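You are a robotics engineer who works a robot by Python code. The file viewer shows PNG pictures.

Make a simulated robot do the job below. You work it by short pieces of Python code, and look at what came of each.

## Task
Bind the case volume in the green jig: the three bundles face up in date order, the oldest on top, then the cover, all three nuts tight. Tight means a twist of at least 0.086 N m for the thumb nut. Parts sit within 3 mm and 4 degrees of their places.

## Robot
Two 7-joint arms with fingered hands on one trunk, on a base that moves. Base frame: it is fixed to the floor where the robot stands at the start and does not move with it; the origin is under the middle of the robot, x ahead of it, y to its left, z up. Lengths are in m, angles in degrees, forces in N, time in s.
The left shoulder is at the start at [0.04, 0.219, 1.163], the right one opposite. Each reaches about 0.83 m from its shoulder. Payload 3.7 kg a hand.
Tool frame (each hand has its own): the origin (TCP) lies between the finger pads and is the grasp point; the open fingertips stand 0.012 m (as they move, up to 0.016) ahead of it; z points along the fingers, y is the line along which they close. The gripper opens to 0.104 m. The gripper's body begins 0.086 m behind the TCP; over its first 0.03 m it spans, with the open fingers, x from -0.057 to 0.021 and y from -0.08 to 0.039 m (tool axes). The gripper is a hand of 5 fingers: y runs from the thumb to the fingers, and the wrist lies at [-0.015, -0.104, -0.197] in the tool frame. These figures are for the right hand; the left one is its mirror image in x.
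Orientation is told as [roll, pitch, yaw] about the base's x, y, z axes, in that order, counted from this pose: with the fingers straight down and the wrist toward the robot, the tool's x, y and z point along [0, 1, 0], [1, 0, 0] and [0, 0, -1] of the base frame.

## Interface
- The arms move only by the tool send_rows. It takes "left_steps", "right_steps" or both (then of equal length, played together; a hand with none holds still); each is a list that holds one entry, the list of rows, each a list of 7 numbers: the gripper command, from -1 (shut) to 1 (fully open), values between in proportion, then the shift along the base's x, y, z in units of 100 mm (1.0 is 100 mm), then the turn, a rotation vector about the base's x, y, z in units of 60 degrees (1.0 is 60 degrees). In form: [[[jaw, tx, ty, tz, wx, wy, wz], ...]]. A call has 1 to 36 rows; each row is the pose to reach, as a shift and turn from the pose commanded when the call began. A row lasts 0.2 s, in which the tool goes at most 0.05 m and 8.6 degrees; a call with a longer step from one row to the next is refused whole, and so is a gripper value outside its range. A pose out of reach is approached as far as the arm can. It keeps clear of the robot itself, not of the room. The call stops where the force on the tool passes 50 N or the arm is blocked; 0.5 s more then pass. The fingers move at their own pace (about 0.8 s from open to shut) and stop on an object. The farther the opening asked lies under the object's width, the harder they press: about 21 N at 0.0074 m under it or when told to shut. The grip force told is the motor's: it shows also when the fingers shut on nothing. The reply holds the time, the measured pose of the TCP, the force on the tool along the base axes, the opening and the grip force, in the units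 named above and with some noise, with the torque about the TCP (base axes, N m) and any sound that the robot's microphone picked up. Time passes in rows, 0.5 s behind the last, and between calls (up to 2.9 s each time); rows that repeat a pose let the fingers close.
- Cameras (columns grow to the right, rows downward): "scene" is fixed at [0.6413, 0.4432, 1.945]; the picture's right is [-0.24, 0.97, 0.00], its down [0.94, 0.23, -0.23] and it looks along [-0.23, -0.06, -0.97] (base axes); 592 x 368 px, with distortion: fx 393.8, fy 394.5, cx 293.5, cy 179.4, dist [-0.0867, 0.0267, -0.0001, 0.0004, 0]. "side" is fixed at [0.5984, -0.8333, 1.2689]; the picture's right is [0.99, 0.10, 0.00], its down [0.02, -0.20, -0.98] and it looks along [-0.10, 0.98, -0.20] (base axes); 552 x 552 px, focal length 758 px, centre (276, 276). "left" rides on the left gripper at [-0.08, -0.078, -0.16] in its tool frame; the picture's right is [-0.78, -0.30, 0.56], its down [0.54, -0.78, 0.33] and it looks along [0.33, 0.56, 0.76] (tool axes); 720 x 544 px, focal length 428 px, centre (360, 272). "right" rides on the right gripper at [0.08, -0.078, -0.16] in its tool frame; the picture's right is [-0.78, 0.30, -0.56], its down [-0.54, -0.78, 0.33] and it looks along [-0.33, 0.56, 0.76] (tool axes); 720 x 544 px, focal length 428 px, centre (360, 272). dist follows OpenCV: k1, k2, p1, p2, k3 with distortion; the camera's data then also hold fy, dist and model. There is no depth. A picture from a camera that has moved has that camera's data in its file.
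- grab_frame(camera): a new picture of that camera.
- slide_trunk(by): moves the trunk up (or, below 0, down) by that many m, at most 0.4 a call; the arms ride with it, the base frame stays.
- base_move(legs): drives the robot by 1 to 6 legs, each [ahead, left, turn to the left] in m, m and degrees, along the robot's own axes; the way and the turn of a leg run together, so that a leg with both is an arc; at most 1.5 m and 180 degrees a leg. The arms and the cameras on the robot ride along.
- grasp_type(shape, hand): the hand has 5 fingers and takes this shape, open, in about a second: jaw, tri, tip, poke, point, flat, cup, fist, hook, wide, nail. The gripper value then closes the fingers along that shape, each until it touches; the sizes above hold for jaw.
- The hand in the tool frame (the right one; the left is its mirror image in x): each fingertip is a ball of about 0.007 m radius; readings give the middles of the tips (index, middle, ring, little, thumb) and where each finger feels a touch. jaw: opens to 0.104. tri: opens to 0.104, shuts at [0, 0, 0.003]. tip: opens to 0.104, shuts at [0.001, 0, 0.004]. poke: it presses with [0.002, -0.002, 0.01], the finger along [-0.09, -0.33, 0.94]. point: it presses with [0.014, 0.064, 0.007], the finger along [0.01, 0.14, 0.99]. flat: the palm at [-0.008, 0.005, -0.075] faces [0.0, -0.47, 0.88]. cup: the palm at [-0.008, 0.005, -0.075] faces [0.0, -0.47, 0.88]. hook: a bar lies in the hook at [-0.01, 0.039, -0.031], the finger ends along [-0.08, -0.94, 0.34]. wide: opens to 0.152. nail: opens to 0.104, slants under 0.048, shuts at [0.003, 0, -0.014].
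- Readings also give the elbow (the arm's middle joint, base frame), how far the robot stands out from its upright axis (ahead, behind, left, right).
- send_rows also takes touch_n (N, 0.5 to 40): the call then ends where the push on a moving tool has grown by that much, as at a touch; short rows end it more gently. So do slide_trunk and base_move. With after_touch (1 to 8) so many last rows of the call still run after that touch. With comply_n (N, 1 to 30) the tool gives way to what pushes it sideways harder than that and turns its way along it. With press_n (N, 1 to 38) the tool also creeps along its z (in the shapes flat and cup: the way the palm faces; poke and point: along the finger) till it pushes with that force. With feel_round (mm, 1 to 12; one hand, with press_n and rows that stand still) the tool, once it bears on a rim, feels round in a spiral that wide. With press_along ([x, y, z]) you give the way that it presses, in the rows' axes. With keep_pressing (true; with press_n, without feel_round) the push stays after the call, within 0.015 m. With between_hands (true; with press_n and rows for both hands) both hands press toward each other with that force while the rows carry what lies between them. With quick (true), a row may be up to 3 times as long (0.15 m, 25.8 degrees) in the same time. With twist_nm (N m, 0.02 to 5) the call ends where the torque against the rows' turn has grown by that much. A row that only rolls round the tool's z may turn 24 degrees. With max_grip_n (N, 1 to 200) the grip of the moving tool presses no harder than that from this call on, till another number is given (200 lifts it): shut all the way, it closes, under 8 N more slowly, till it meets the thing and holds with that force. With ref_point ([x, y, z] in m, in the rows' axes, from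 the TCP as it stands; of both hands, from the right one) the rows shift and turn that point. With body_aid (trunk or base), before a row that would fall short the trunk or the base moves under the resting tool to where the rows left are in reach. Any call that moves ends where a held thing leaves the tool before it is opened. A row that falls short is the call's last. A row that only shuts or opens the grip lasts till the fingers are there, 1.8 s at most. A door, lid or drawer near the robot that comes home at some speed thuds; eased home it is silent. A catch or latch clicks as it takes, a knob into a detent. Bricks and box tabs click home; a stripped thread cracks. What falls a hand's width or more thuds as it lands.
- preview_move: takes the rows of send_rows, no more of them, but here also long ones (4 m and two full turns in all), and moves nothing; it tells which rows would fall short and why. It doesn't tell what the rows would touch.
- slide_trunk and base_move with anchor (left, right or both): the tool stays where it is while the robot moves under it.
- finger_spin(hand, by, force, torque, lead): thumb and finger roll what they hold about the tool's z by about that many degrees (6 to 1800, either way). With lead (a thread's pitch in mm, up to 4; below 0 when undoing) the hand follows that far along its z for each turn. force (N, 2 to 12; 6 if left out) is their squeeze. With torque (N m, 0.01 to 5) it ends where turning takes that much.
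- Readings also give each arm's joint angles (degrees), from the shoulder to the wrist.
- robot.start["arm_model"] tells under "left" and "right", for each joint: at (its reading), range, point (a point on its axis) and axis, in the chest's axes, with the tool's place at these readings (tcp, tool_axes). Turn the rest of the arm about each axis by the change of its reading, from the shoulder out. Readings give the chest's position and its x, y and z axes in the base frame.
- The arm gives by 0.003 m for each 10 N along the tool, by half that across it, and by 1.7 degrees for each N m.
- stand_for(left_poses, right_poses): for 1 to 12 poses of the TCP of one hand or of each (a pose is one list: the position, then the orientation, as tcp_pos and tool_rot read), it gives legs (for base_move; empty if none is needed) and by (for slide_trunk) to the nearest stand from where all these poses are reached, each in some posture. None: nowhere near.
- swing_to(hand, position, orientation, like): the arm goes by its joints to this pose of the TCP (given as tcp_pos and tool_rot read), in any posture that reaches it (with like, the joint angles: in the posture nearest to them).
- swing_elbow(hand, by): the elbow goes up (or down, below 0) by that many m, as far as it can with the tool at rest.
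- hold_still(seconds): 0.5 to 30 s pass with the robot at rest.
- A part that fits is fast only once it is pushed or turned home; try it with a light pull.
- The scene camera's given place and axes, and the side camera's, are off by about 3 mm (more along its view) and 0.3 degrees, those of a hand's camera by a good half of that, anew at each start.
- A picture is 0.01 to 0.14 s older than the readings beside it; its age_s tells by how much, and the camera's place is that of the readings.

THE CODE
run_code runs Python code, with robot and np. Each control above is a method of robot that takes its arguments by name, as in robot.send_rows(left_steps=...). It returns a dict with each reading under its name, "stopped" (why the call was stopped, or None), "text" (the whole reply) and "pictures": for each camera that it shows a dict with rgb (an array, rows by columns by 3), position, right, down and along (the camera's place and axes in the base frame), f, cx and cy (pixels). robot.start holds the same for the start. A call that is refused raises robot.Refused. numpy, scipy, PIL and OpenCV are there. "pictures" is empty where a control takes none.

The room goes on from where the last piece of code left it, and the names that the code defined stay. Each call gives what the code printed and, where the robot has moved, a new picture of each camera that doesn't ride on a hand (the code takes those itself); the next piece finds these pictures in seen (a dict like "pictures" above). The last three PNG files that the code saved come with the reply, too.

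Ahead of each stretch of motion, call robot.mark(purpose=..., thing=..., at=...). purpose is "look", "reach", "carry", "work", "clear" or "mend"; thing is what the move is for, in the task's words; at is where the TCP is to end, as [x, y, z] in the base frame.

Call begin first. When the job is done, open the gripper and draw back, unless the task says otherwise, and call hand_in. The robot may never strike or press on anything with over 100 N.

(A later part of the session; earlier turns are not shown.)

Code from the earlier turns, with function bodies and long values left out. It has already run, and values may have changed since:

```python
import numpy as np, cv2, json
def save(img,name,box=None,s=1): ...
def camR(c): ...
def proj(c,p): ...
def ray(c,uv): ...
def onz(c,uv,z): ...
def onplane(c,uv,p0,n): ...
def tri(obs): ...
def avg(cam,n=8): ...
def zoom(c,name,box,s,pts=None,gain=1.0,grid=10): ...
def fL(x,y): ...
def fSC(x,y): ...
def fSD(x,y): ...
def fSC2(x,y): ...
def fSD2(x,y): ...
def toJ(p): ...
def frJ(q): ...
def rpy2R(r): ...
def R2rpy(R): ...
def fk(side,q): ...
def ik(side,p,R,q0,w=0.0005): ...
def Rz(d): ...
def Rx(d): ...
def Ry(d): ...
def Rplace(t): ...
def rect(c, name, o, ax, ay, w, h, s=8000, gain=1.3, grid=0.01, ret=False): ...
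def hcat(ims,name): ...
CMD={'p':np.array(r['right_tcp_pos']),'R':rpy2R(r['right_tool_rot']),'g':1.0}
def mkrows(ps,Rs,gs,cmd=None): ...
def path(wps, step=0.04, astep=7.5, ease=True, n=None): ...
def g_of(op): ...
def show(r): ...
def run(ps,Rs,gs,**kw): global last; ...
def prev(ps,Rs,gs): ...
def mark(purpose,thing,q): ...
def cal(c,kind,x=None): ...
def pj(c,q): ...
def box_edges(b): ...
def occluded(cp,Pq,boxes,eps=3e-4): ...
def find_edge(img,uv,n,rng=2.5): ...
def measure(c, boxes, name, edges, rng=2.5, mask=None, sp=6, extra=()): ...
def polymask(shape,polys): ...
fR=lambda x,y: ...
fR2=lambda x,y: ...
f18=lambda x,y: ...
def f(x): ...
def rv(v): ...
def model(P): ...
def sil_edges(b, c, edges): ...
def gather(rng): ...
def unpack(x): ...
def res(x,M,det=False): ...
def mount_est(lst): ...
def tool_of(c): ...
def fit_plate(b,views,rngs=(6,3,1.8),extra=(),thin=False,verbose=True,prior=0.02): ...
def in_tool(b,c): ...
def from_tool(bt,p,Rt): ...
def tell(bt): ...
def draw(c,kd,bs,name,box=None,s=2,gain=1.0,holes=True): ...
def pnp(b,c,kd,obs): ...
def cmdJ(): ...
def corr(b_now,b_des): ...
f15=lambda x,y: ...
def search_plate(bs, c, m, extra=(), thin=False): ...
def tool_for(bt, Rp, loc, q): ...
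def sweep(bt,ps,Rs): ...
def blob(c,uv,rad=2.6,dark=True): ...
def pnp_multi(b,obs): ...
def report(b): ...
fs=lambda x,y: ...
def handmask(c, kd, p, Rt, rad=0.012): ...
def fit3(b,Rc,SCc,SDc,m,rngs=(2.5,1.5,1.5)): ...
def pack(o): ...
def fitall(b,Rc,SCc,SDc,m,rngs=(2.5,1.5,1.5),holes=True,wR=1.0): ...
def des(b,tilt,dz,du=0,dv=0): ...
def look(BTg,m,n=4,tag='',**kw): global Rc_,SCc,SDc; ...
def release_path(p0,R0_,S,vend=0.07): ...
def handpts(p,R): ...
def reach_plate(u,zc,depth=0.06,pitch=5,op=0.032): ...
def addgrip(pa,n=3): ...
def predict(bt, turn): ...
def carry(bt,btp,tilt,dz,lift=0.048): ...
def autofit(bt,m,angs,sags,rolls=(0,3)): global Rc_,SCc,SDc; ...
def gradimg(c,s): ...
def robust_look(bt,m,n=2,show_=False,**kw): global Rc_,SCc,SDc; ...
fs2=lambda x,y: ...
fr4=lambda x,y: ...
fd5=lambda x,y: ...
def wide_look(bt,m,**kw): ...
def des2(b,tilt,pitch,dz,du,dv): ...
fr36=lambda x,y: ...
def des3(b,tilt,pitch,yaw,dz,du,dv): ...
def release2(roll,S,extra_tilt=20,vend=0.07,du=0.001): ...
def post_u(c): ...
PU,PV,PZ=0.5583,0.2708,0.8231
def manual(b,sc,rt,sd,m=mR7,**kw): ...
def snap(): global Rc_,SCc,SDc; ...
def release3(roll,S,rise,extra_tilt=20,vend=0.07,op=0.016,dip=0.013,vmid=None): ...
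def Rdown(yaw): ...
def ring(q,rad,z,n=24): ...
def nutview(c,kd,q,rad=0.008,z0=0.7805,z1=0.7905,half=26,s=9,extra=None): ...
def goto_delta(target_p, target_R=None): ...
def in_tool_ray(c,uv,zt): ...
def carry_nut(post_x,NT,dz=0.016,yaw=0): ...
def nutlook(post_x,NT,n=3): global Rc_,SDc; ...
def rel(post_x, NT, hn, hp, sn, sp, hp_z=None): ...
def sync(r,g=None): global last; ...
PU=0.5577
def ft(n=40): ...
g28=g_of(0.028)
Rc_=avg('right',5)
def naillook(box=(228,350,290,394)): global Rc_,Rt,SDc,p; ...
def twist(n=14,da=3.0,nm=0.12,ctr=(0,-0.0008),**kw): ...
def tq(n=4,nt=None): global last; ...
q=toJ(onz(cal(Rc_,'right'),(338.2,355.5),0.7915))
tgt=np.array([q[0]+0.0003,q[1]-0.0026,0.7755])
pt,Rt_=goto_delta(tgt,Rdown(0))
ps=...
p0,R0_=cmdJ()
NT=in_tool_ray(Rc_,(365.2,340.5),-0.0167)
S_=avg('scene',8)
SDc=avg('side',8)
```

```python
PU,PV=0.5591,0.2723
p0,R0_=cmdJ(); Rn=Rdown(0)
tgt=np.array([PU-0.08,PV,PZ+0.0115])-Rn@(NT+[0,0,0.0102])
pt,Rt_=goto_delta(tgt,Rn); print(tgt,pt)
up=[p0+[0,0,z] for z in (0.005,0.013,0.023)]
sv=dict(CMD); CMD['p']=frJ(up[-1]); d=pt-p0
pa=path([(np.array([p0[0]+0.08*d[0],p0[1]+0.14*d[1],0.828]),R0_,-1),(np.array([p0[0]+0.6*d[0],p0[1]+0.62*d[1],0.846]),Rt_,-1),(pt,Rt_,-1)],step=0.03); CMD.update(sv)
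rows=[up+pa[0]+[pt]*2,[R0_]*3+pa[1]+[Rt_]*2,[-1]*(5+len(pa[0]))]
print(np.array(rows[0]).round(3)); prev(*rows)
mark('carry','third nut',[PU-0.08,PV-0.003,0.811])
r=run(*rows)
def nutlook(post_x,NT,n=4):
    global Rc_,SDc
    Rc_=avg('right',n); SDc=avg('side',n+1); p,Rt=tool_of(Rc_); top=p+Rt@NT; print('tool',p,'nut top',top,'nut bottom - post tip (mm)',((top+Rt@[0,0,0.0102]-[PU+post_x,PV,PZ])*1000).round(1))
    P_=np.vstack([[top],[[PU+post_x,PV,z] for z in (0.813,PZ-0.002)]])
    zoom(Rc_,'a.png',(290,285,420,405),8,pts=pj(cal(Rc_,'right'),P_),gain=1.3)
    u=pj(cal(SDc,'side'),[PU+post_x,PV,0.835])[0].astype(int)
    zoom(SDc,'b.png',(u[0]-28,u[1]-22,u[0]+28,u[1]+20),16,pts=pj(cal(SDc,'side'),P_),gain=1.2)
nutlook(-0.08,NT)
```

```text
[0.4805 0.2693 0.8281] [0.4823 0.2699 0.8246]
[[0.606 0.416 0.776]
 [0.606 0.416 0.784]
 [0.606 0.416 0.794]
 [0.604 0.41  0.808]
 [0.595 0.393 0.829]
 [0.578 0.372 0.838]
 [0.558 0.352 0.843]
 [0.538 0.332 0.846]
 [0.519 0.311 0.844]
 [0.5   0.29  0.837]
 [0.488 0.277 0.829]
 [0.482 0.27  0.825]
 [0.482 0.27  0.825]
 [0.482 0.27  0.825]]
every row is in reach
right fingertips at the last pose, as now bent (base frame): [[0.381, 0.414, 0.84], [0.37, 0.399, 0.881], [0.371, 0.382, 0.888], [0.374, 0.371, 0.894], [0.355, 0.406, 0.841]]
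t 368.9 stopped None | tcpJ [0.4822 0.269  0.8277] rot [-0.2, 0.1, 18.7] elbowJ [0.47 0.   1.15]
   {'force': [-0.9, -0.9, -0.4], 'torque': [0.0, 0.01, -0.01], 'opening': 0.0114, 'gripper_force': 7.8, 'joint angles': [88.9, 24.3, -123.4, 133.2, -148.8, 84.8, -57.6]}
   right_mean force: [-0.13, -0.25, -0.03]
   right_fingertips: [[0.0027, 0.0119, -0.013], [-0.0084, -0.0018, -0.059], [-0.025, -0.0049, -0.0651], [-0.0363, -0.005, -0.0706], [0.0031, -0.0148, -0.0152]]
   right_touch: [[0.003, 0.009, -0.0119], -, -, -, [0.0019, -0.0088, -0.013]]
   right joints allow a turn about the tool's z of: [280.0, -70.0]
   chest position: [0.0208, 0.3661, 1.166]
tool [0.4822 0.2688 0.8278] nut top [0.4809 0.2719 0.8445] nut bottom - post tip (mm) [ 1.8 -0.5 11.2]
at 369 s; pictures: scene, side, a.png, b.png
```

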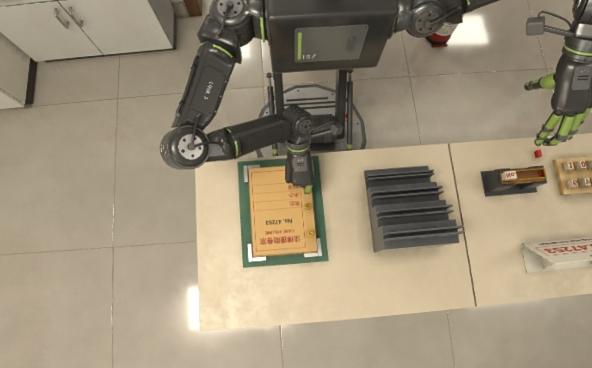

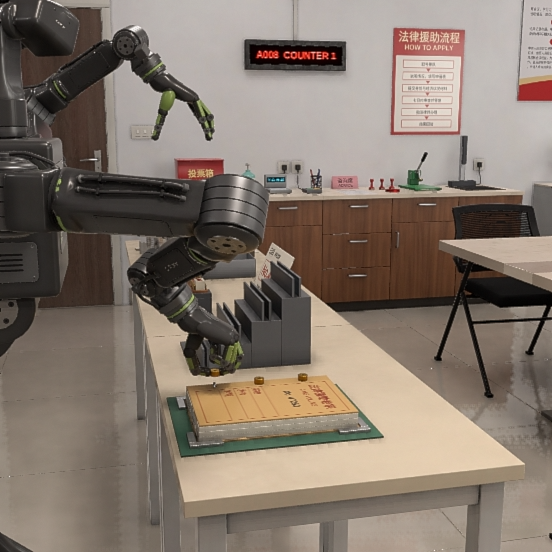

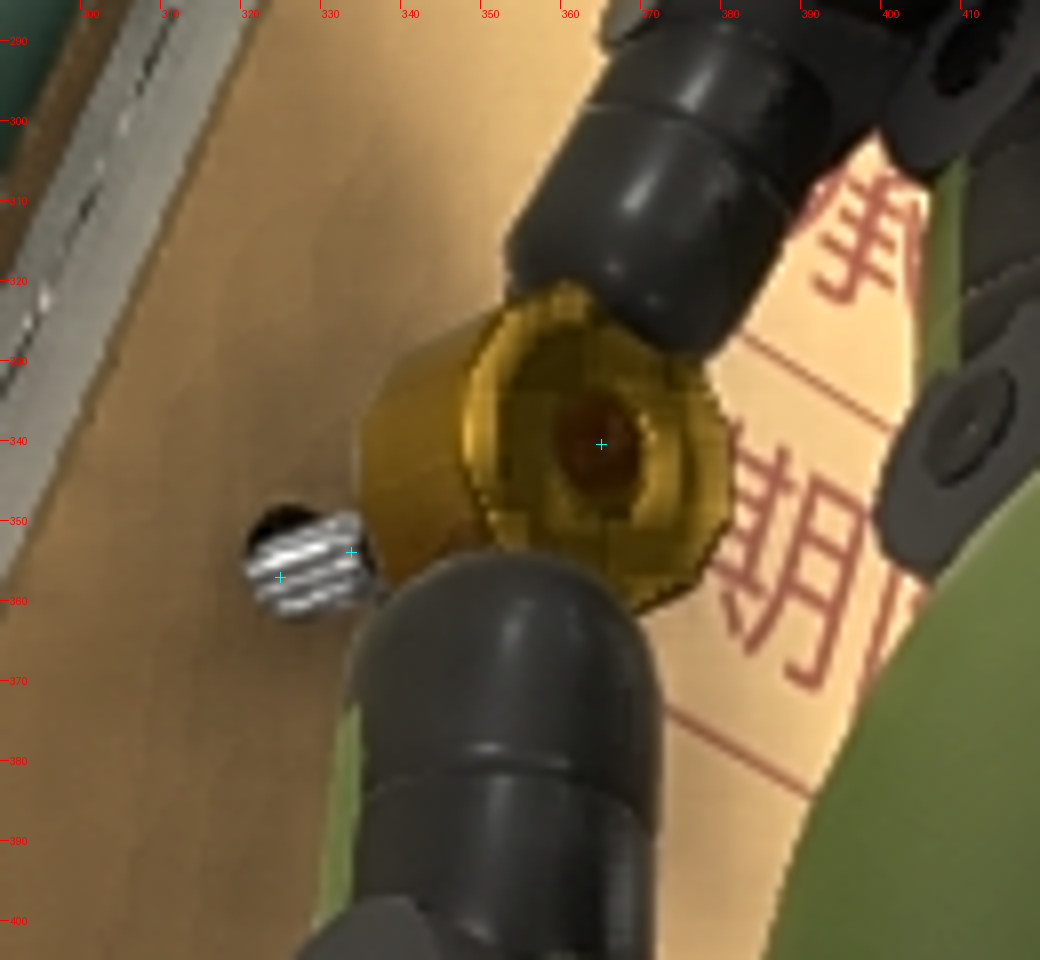

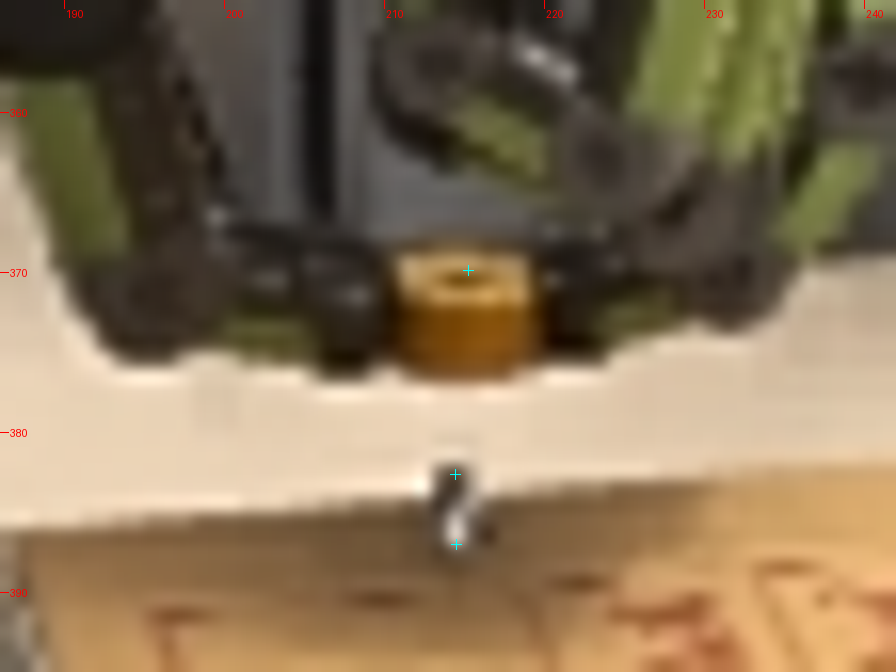

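```python
off,x=rel(-0.08,NT,(364.9,340.5),(327.0,356.0),(214.9,370.4),214.35)
NT=x[3:6]
p0,R0_=cmdJ()
d=np.array([-off[0]*0.8,-off[1]*0.8,-(off[2]-0.003)]); print(d)
ps=[p0+d*np.array([0.6,0.6,0.4]),p0+d*np.array([1,1,0.8]),p0+d,p0+d]
pb=tool_of(Rc_)[0]
r=run(ps,[R0_]*4,[-1]*4)
nutlook(-0.08,NT,n=5); print('moved',(tool_of(Rc_)[0]-pb)*1000,'offset now',(off+tool_of(Rc_)[0]-pb)*1000)
```

```text
hand error mm [-0.6  0.4 -1.1] nut in tool [ 0.0031 -0.0014 -0.0167] post [0.479  0.2724] res [ 0.1 -0.2  0.1 -0.2  0.1 -0.4 -0.2  0.3 -0.3  0.2  0.3 -0.1  0.1]
nut bottom - post tip mm [ 1.2 -0.  10.1]
[-0.001   0.     -0.0071]
t 369.9 stopped None | tcpJ [0.4797 0.2685 0.8202] rot [-0.2, 0.2, 18.7] elbowJ [0.47 0.01 1.14]
   {'force': [-0.7, -0.1, -0.7], 'torque': [0.0, -0.03, 0.03], 'opening': 0.0114, 'gripper_force': 8.2, 'joint angles': [87.8, 23.9, -124.2, 132.7, -150.2, 84.9, -57.0]}
   right_fingertips: [[0.0031, 0.0125, -0.0142], [-0.0084, -0.0018, -0.059], [-0.025, -0.0049, -0.0651], [-0.0363, -0.005, -0.0706], [0.0031, -0.0148, -0.0152]]
   right_touch: [[0.0032, 0.0079, -0.0121], -, -, -, [0.0018, -0.0091, -0.0125]]
   right joints allow a turn about the tool's z of: [280.0, -70.0]
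   chest position: [0.0208, 0.3661, 1.166]
tool [0.4799 0.2689 0.8203] nut top [0.4785 0.272  0.837 ] nut bottom - post tip (mm) [-0.6 -0.3  3.7]
moved [-2.3446  0.0249 -7.4508] offset now [-1.1134 -0.0223  2.609 ]
at 370 s; pictures: scene, side, a.png, b.png
```

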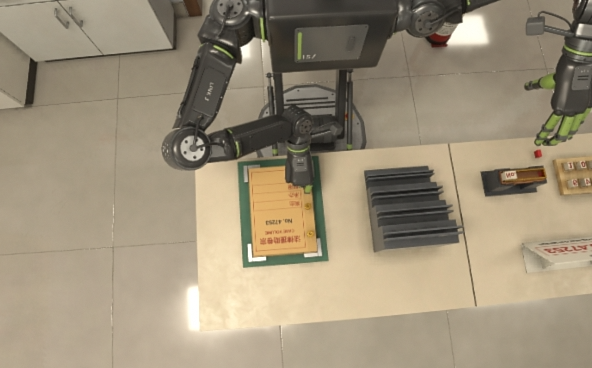

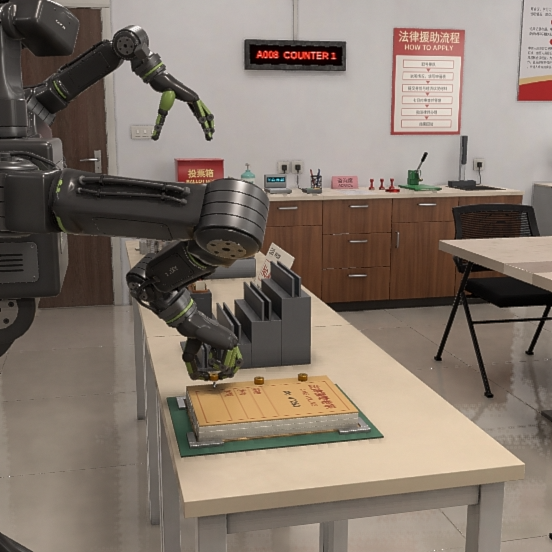

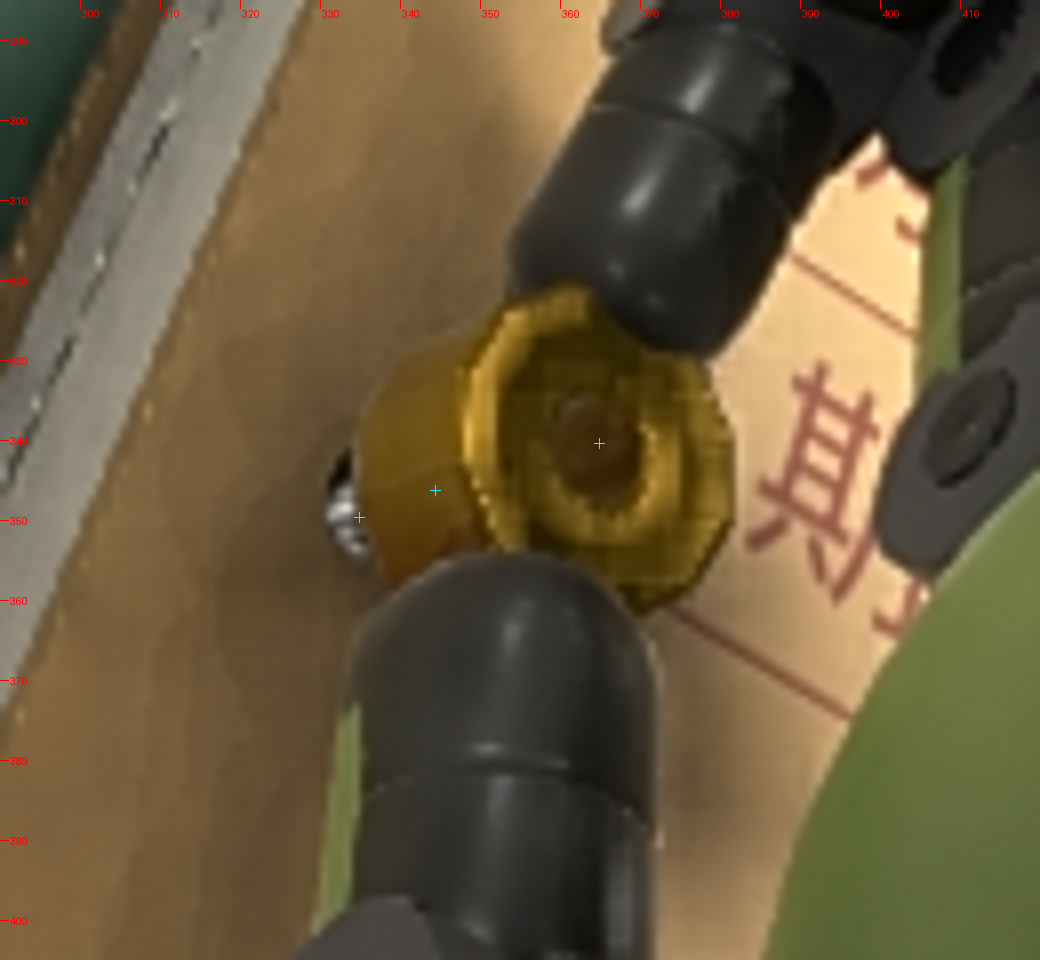

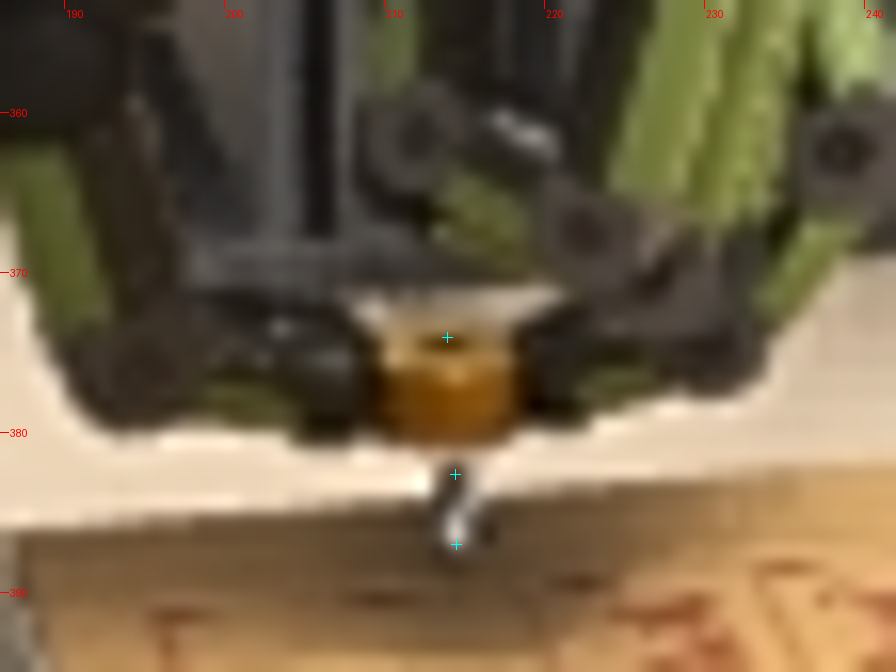

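```python
p0,R0_=cmdJ()
ps=[p0+[0.0006,0.0,-z] for z in (0.001,0.0025,0.004,0.0055,0.007,0.008,0.009,0.010,0.011,0.012,0.013)]
r=run(ps,[R0_]*len(ps),[-1]*len(ps),touch_n=2.0)
nutlook(-0.08,NT,n=5)
```

```text
t 371.6 stopped stopped in row 6 (right hand): the force on the tool changed by as much as was asked; the commanded pose now lies on the row's line, as far along as the tool got | tcpJ [0.4795 0.2678 0.8143] rot [-0.2, 0.2, 18.7] elbowJ [0.47 0.01 1.14]
   {'force': [1.3, -0.1, -0.3], 'torque': [0.0, -0.02, -0.03], 'opening': 0.0118, 'gripper_force': 8.0, 'joint angles': [87.1, 23.8, -124.7, 132.0, -151.1, 84.6, -56.9]}
   right_fingertips: [[0.0031, 0.0125, -0.0142], [-0.0084, -0.0018, -0.059], [-0.0247, -0.0034, -0.0655], [-0.0363, -0.005, -0.0706], [0.0031, -0.0148, -0.0152]]
   right_touch: [[0.0015, 0.0062, -0.0121], -, -, -, [0.0019, -0.0089, -0.0125]]
   right joints allow a turn about the tool's z of: [280.0, -70.0]
   chest position: [0.021, 0.3662, 1.166]
   stopped in row 6 (right hand): the force on the tool changed by as much as was asked; the commanded pose now lies on the row's line, as far along as the tool got
tool [0.4806 0.2693 0.8139] nut top [0.4792 0.2724 0.8305] nut bottom - post tip (mm) [ 0.1  0.1 -2.8]
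at 372 s; pictures: scene, side, a.png, b.png
```

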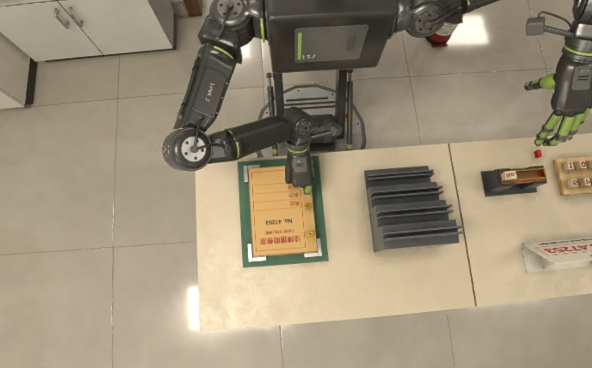

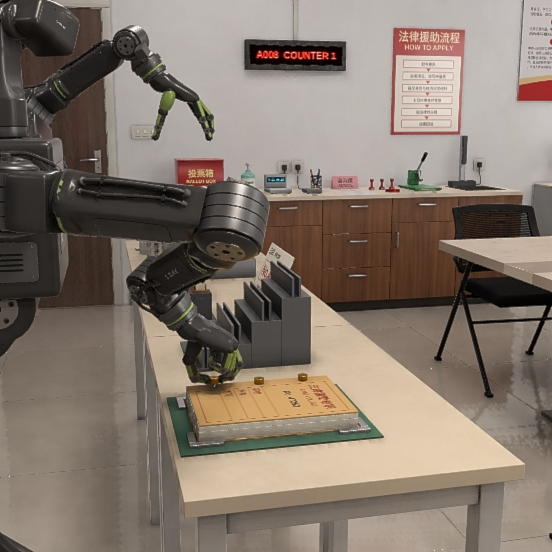

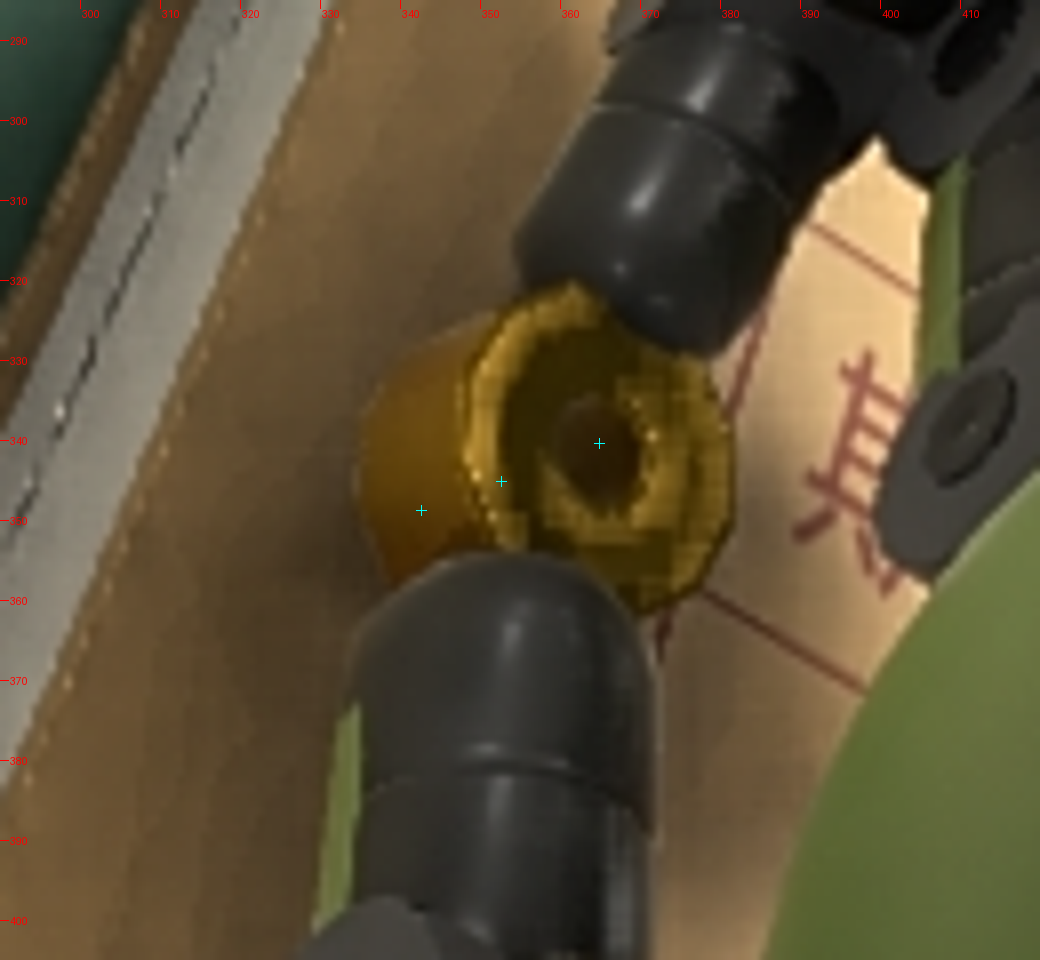

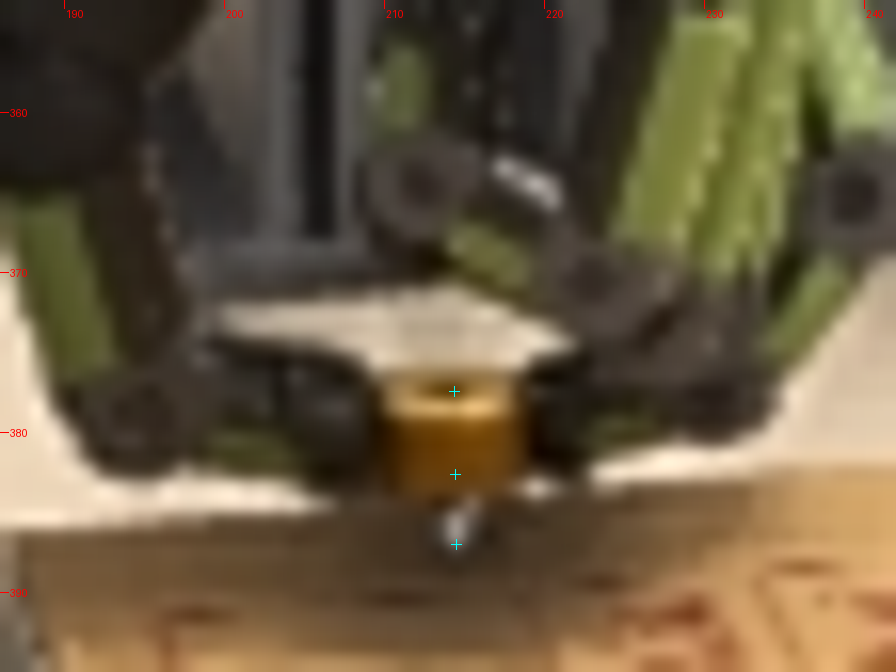

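```python
p0,R0_=cmdJ()
ps=[p0+[0.0,0.0,-z] for z in (0.001,0.002,0.003,0.004,0.005,0.006,0.007)]
r=run(ps,[R0_]*len(ps),[-1]*len(ps),touch_n=2.5)
nutlook(-0.08,NT,n=5)
```

```text
t 373.6 stopped stopped in row 7 (right hand): the force on the tool changed by as much as was asked; the commanded pose now lies on the row's line, as far along as the tool got | tcpJ [0.481  0.2691 0.8103] rot [-0.2, 0.1, 18.6] elbowJ [0.47 0.   1.14]
   {'force': [1.7, -0.8, 0.1], 'torque': [0.02, -0.01, 0.0], 'opening': 0.0118, 'gripper_force': 7.4, 'joint angles': [86.5, 23.5, -125.0, 131.4, -151.6, 84.4, -56.8]}
   right_fingertips: [[0.0031, 0.0125, -0.0142], [-0.0084, -0.0018, -0.059], [-0.0247, -0.0034, -0.0655], [-0.0363, -0.005, -0.0706], [0.0031, -0.0148, -0.0152]]
   right_touch: [[0.0019, 0.0072, -0.0116], -, -, -, [0.0019, -0.0088, -0.0141]]
   right joints allow a turn about the tool's z of: [320.0, -80.0]
   chest position: [0.0211, 0.3656, 1.166]
   stopped in row 7 (right hand): the force on the tool changed by as much as was asked; the commanded pose now lies on the row's line, as far along as the tool got
tool [0.4812 0.2673 0.8094] nut top [0.4798 0.2704 0.8261] nut bottom - post tip (mm) [ 0.7 -1.9 -7.2]
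at 374 s; pictures: scene, side, a.png, b.png
```

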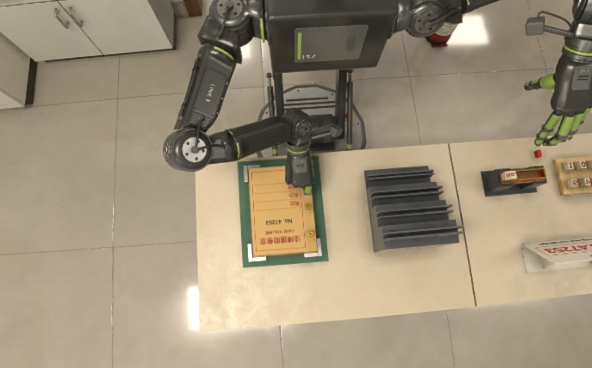

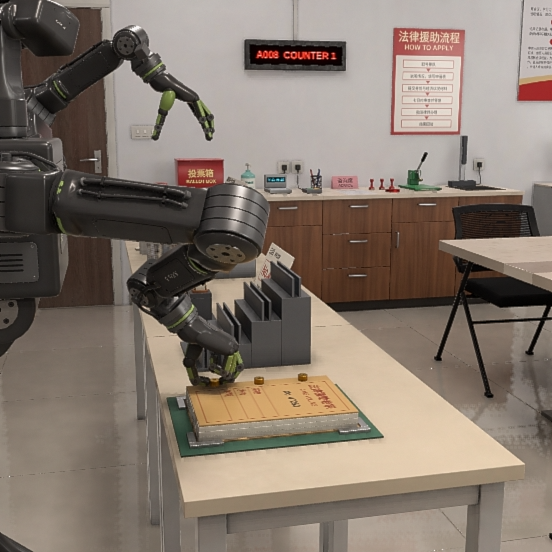

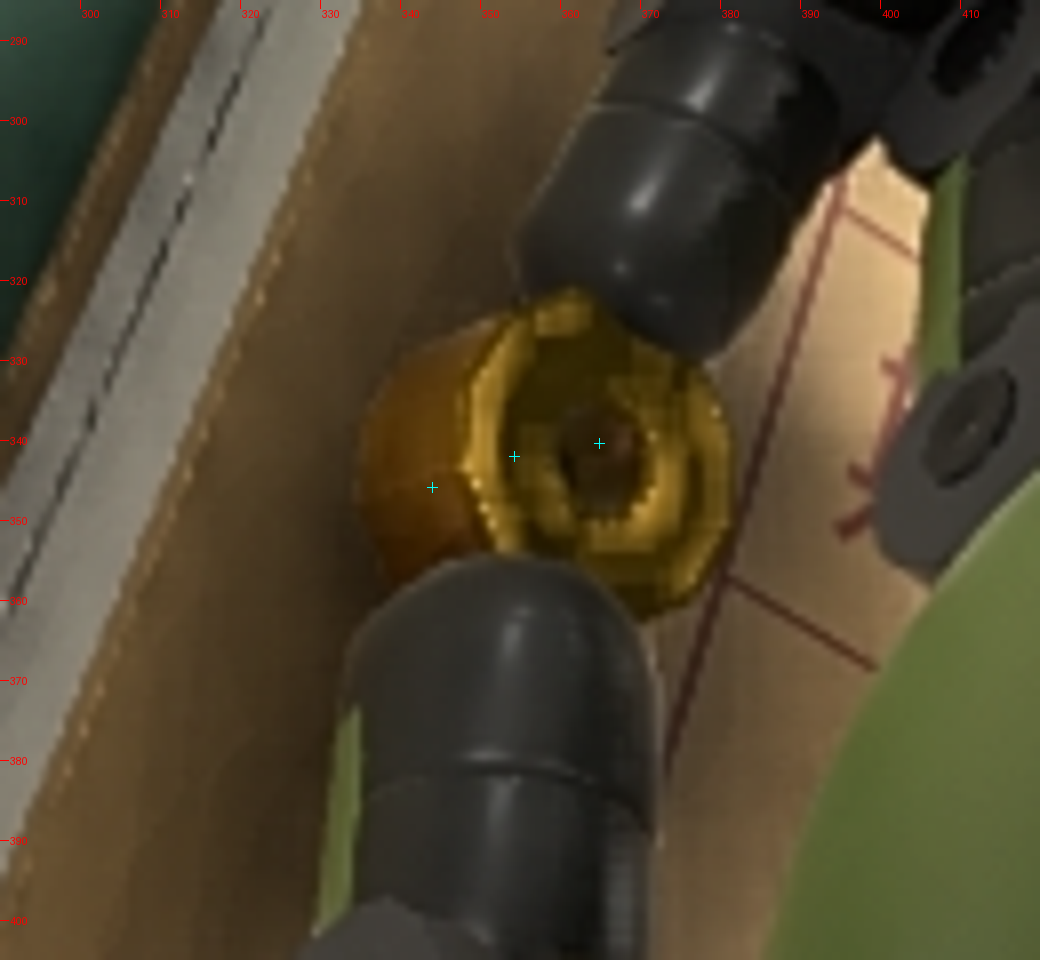

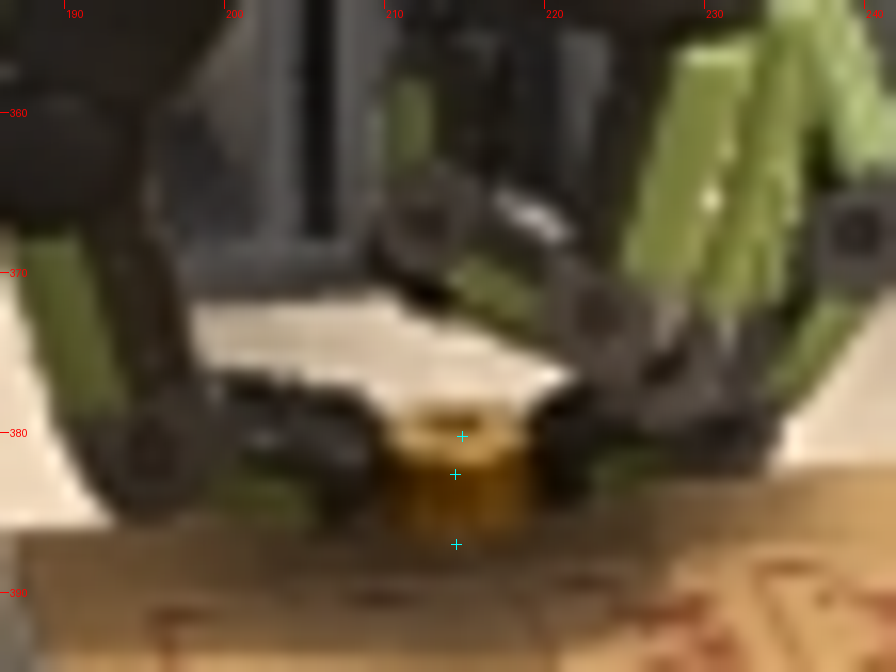

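```python
p0,R0_=cmdJ()
mark('work','third nut',p0+[0,0,-0.003])
r=robot.finger_spin(hand='right',by=720,force=7,torque=0.12,lead=0.8); sync(r)
nutlook(-0.08,NT,n=5)
```

```text
t 411.5 stopped None | tcpJ [0.48   0.269  0.8096] rot [-0.2, 0.2, 18.7] elbowJ [0.47 0.01 1.13]
   {'force': [0.0, -0.4, -0.2], 'torque': [0.01, -0.04, 0.01], 'opening': 0.0196, 'gripper_force': 0.0, 'joint angles': [86.3, 23.4, -125.0, 131.4, -151.8, 84.5, -56.6]}
   right_fingertips: [[0.008, 0.0172, -0.0132], [-0.0083, -0.0033, -0.0511], [-0.025, -0.0063, -0.0583], [-0.0354, -0.0055, -0.0657], [-0.0022, -0.0178, -0.0156]]
   chest position: [0.0208, 0.3661, 1.166]
   fingers rolled: 721.0
   strokes: 19
tool [0.48   0.2696 0.8097] nut top [0.4786 0.2727 0.8263] nut bottom - post tip (mm) [-0.5  0.4 -7. ]
at 412 s; pictures: scene, side, a.png, b.png
```

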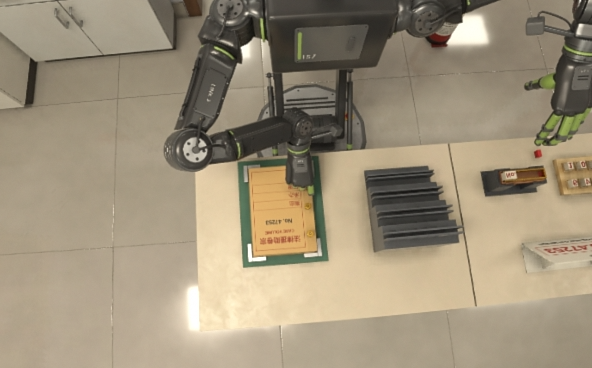

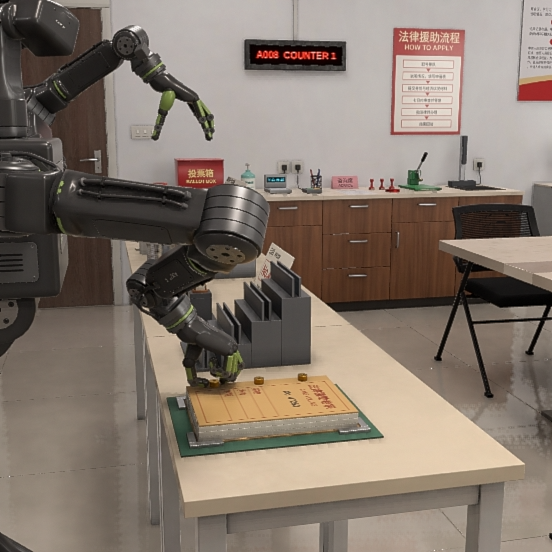

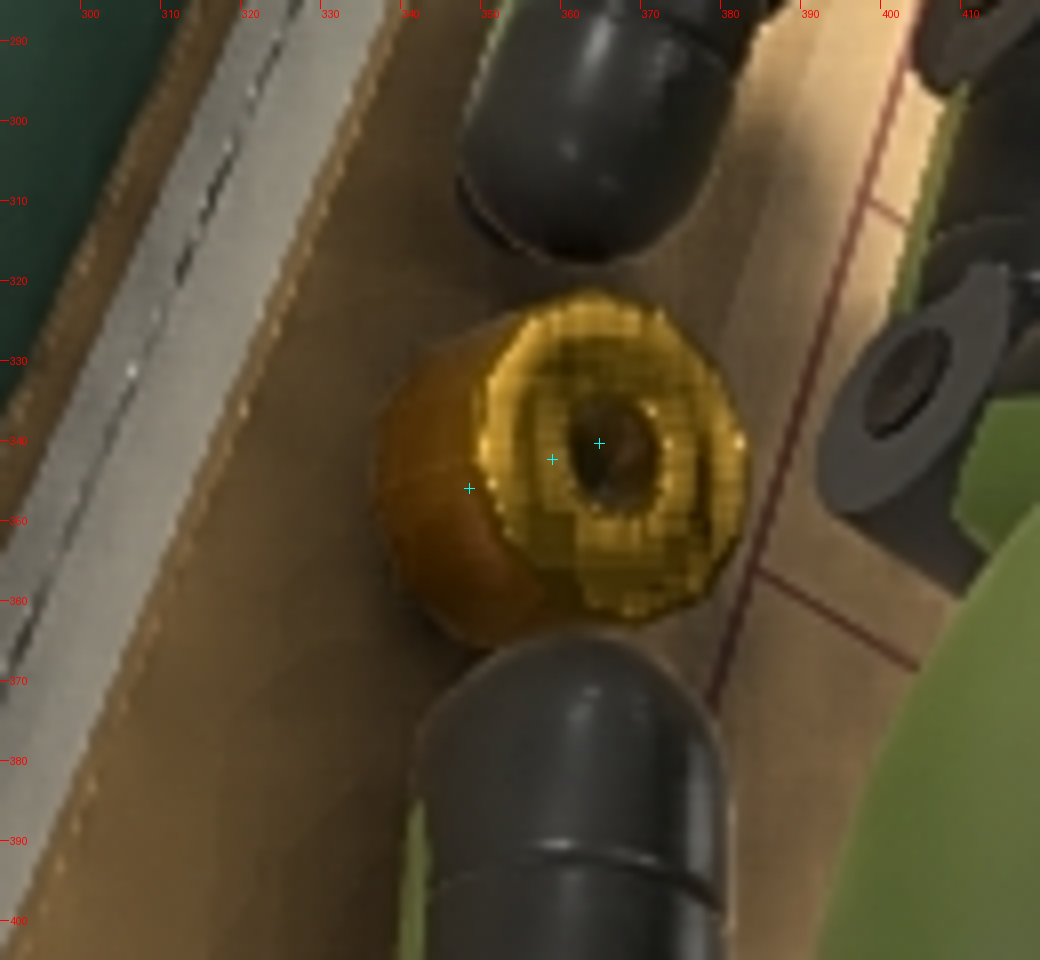

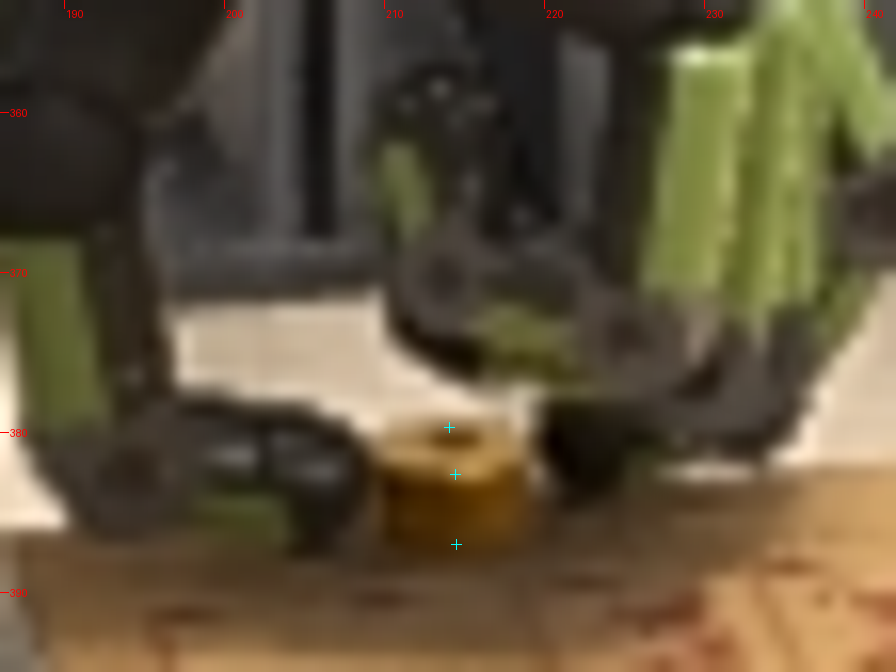

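```python
r=robot.finger_spin(hand='right',by=1000,force=8,torque=0.05,lead=0.8); sync(r)
nutlook(-0.08,NT,n=5)
```

```text
t 447.8 stopped the twist at the wrist rose to the torque asked for | tcpJ [0.4791 0.2696 0.8086] rot [-0.2, 0.1, 18.7] elbowJ [0.47 0.01 1.14]
   {'force': [-0.3, 0.0, 0.2], 'torque': [0.0, -0.01, -0.01], 'opening': 0.0207, 'gripper_force': 0.1, 'joint angles': [86.0, 23.3, -125.2, 131.1, -152.0, 84.4, -56.6]}
   right_mean force: [0.47, 0.17, 0.51]
   right_fingertips: [[0.0013, 0.0178, -0.0139], [-0.0083, -0.0033, -0.0511], [-0.0248, -0.007, -0.0584], [-0.0358, -0.0069, -0.066], [0.0033, -0.0181, -0.0161]]
   chest position: [0.0208, 0.3661, 1.166]
   fingers rolled: 687.0
   strokes: 17
   stopped: the twist at the wrist rose to the torque asked for
tool [0.4794 0.2698 0.8082] nut top [0.4781 0.2729 0.8248] nut bottom - post tip (mm) [-1.1  0.6 -8.5]
at 449 s; pictures: scene, side, a.png, b.png
```

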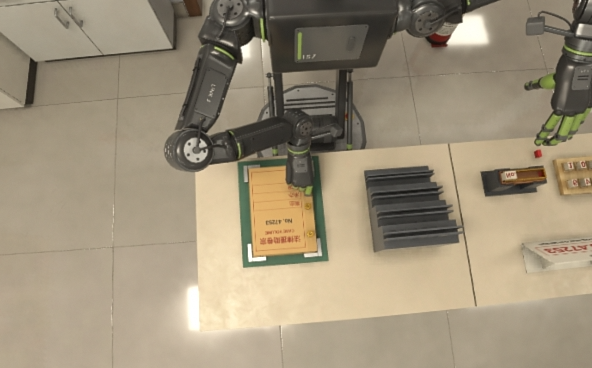

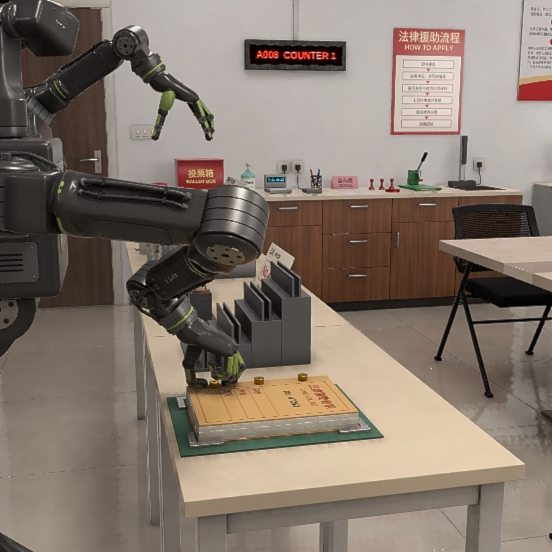

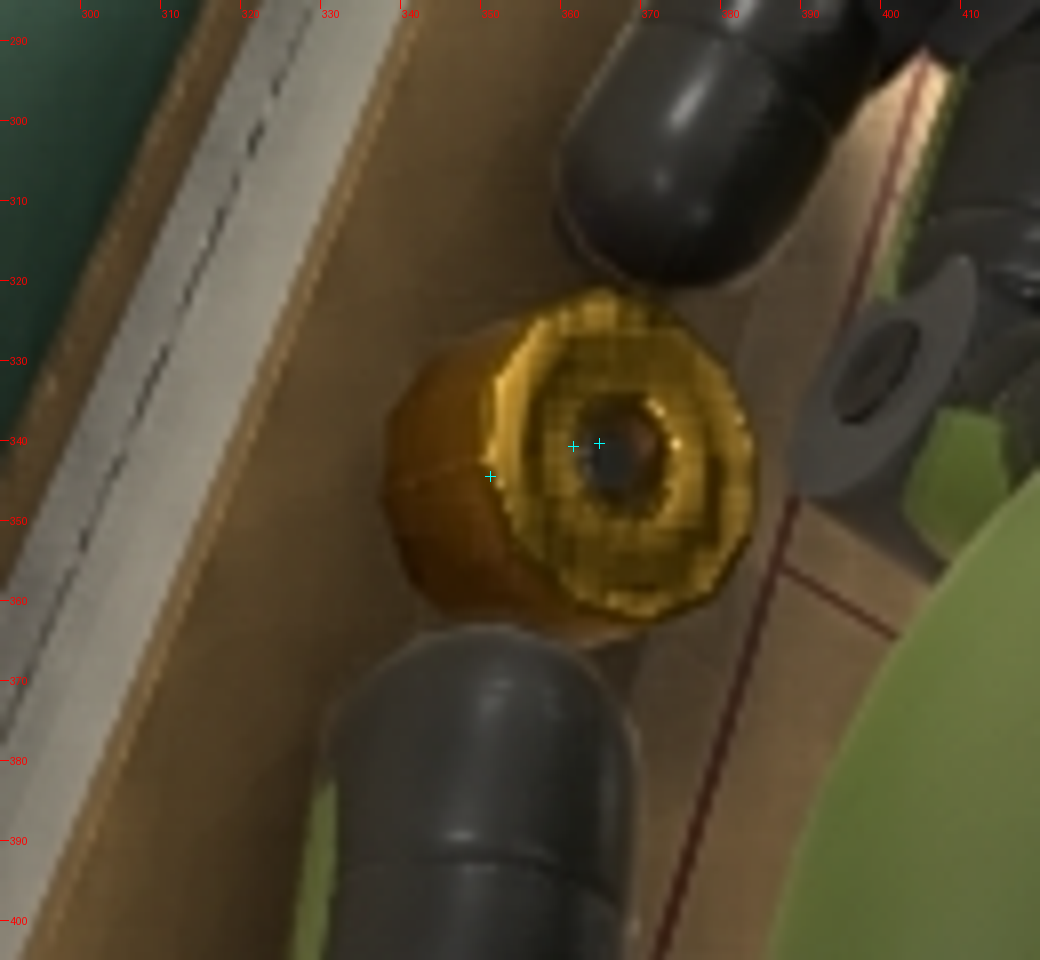

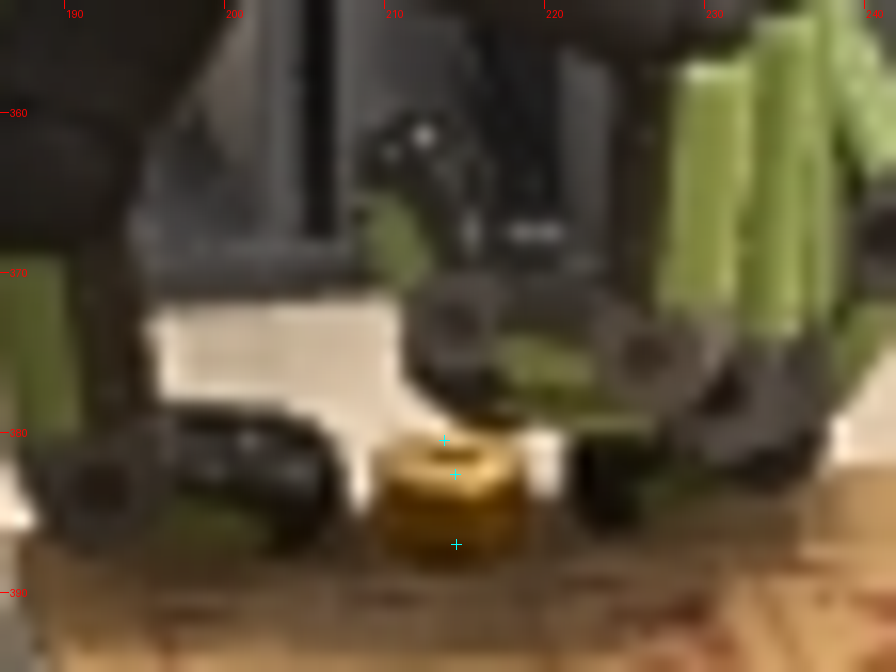

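```python
nt=in_tool_ray(Rc_,(367.8,341.7),-0.0155); print(nt)
p0,R0_=cmdJ(); p1=p0+np.array([-0.0008,-0.0005,0])
r=run([p1]*3,[R0_]*3,[-1]*3,max_grip_n=18)
naillook(box=(184,352,246,396))
```

```text
[ 0.001  -0.0006 -0.0155]
t 449.8 stopped None | tcpJ [0.4796 0.2676 0.8074] rot [-0.2, 0.0, 18.8] elbowJ [0.47 0.   1.13]
   {'force': [1.4, -0.8, 2.3], 'torque': [0.05, 0.03, 0.07], 'opening': 0.0109, 'gripper_force': 17.9, 'joint angles': [86.1, 23.5, -125.3, 131.2, -152.3, 84.3, -56.6]}
   right_mean force: [2.0, -1.13, 1.32]
   right_fingertips: [[0.0026, 0.0119, -0.0136], [-0.0091, -0.0044, -0.0533], [-0.0255, -0.0072, -0.0612], [-0.0356, -0.0083, -0.0668], [0.0014, -0.0125, -0.0151]]
   right_touch: [[0.0009, 0.0083, -0.0084], -, -, -, [0.0052, -0.0093, -0.009]]
   right joints allow a turn about the tool's z of: [320.0, -80.0]
   chest position: [0.0209, 0.3662, 1.166]
tool [0.4795 0.2691 0.8066]
tips mid [ 0.002  -0.0003 -0.0143]
at 450 s; pictures: scene, side, a.png, b.png
```

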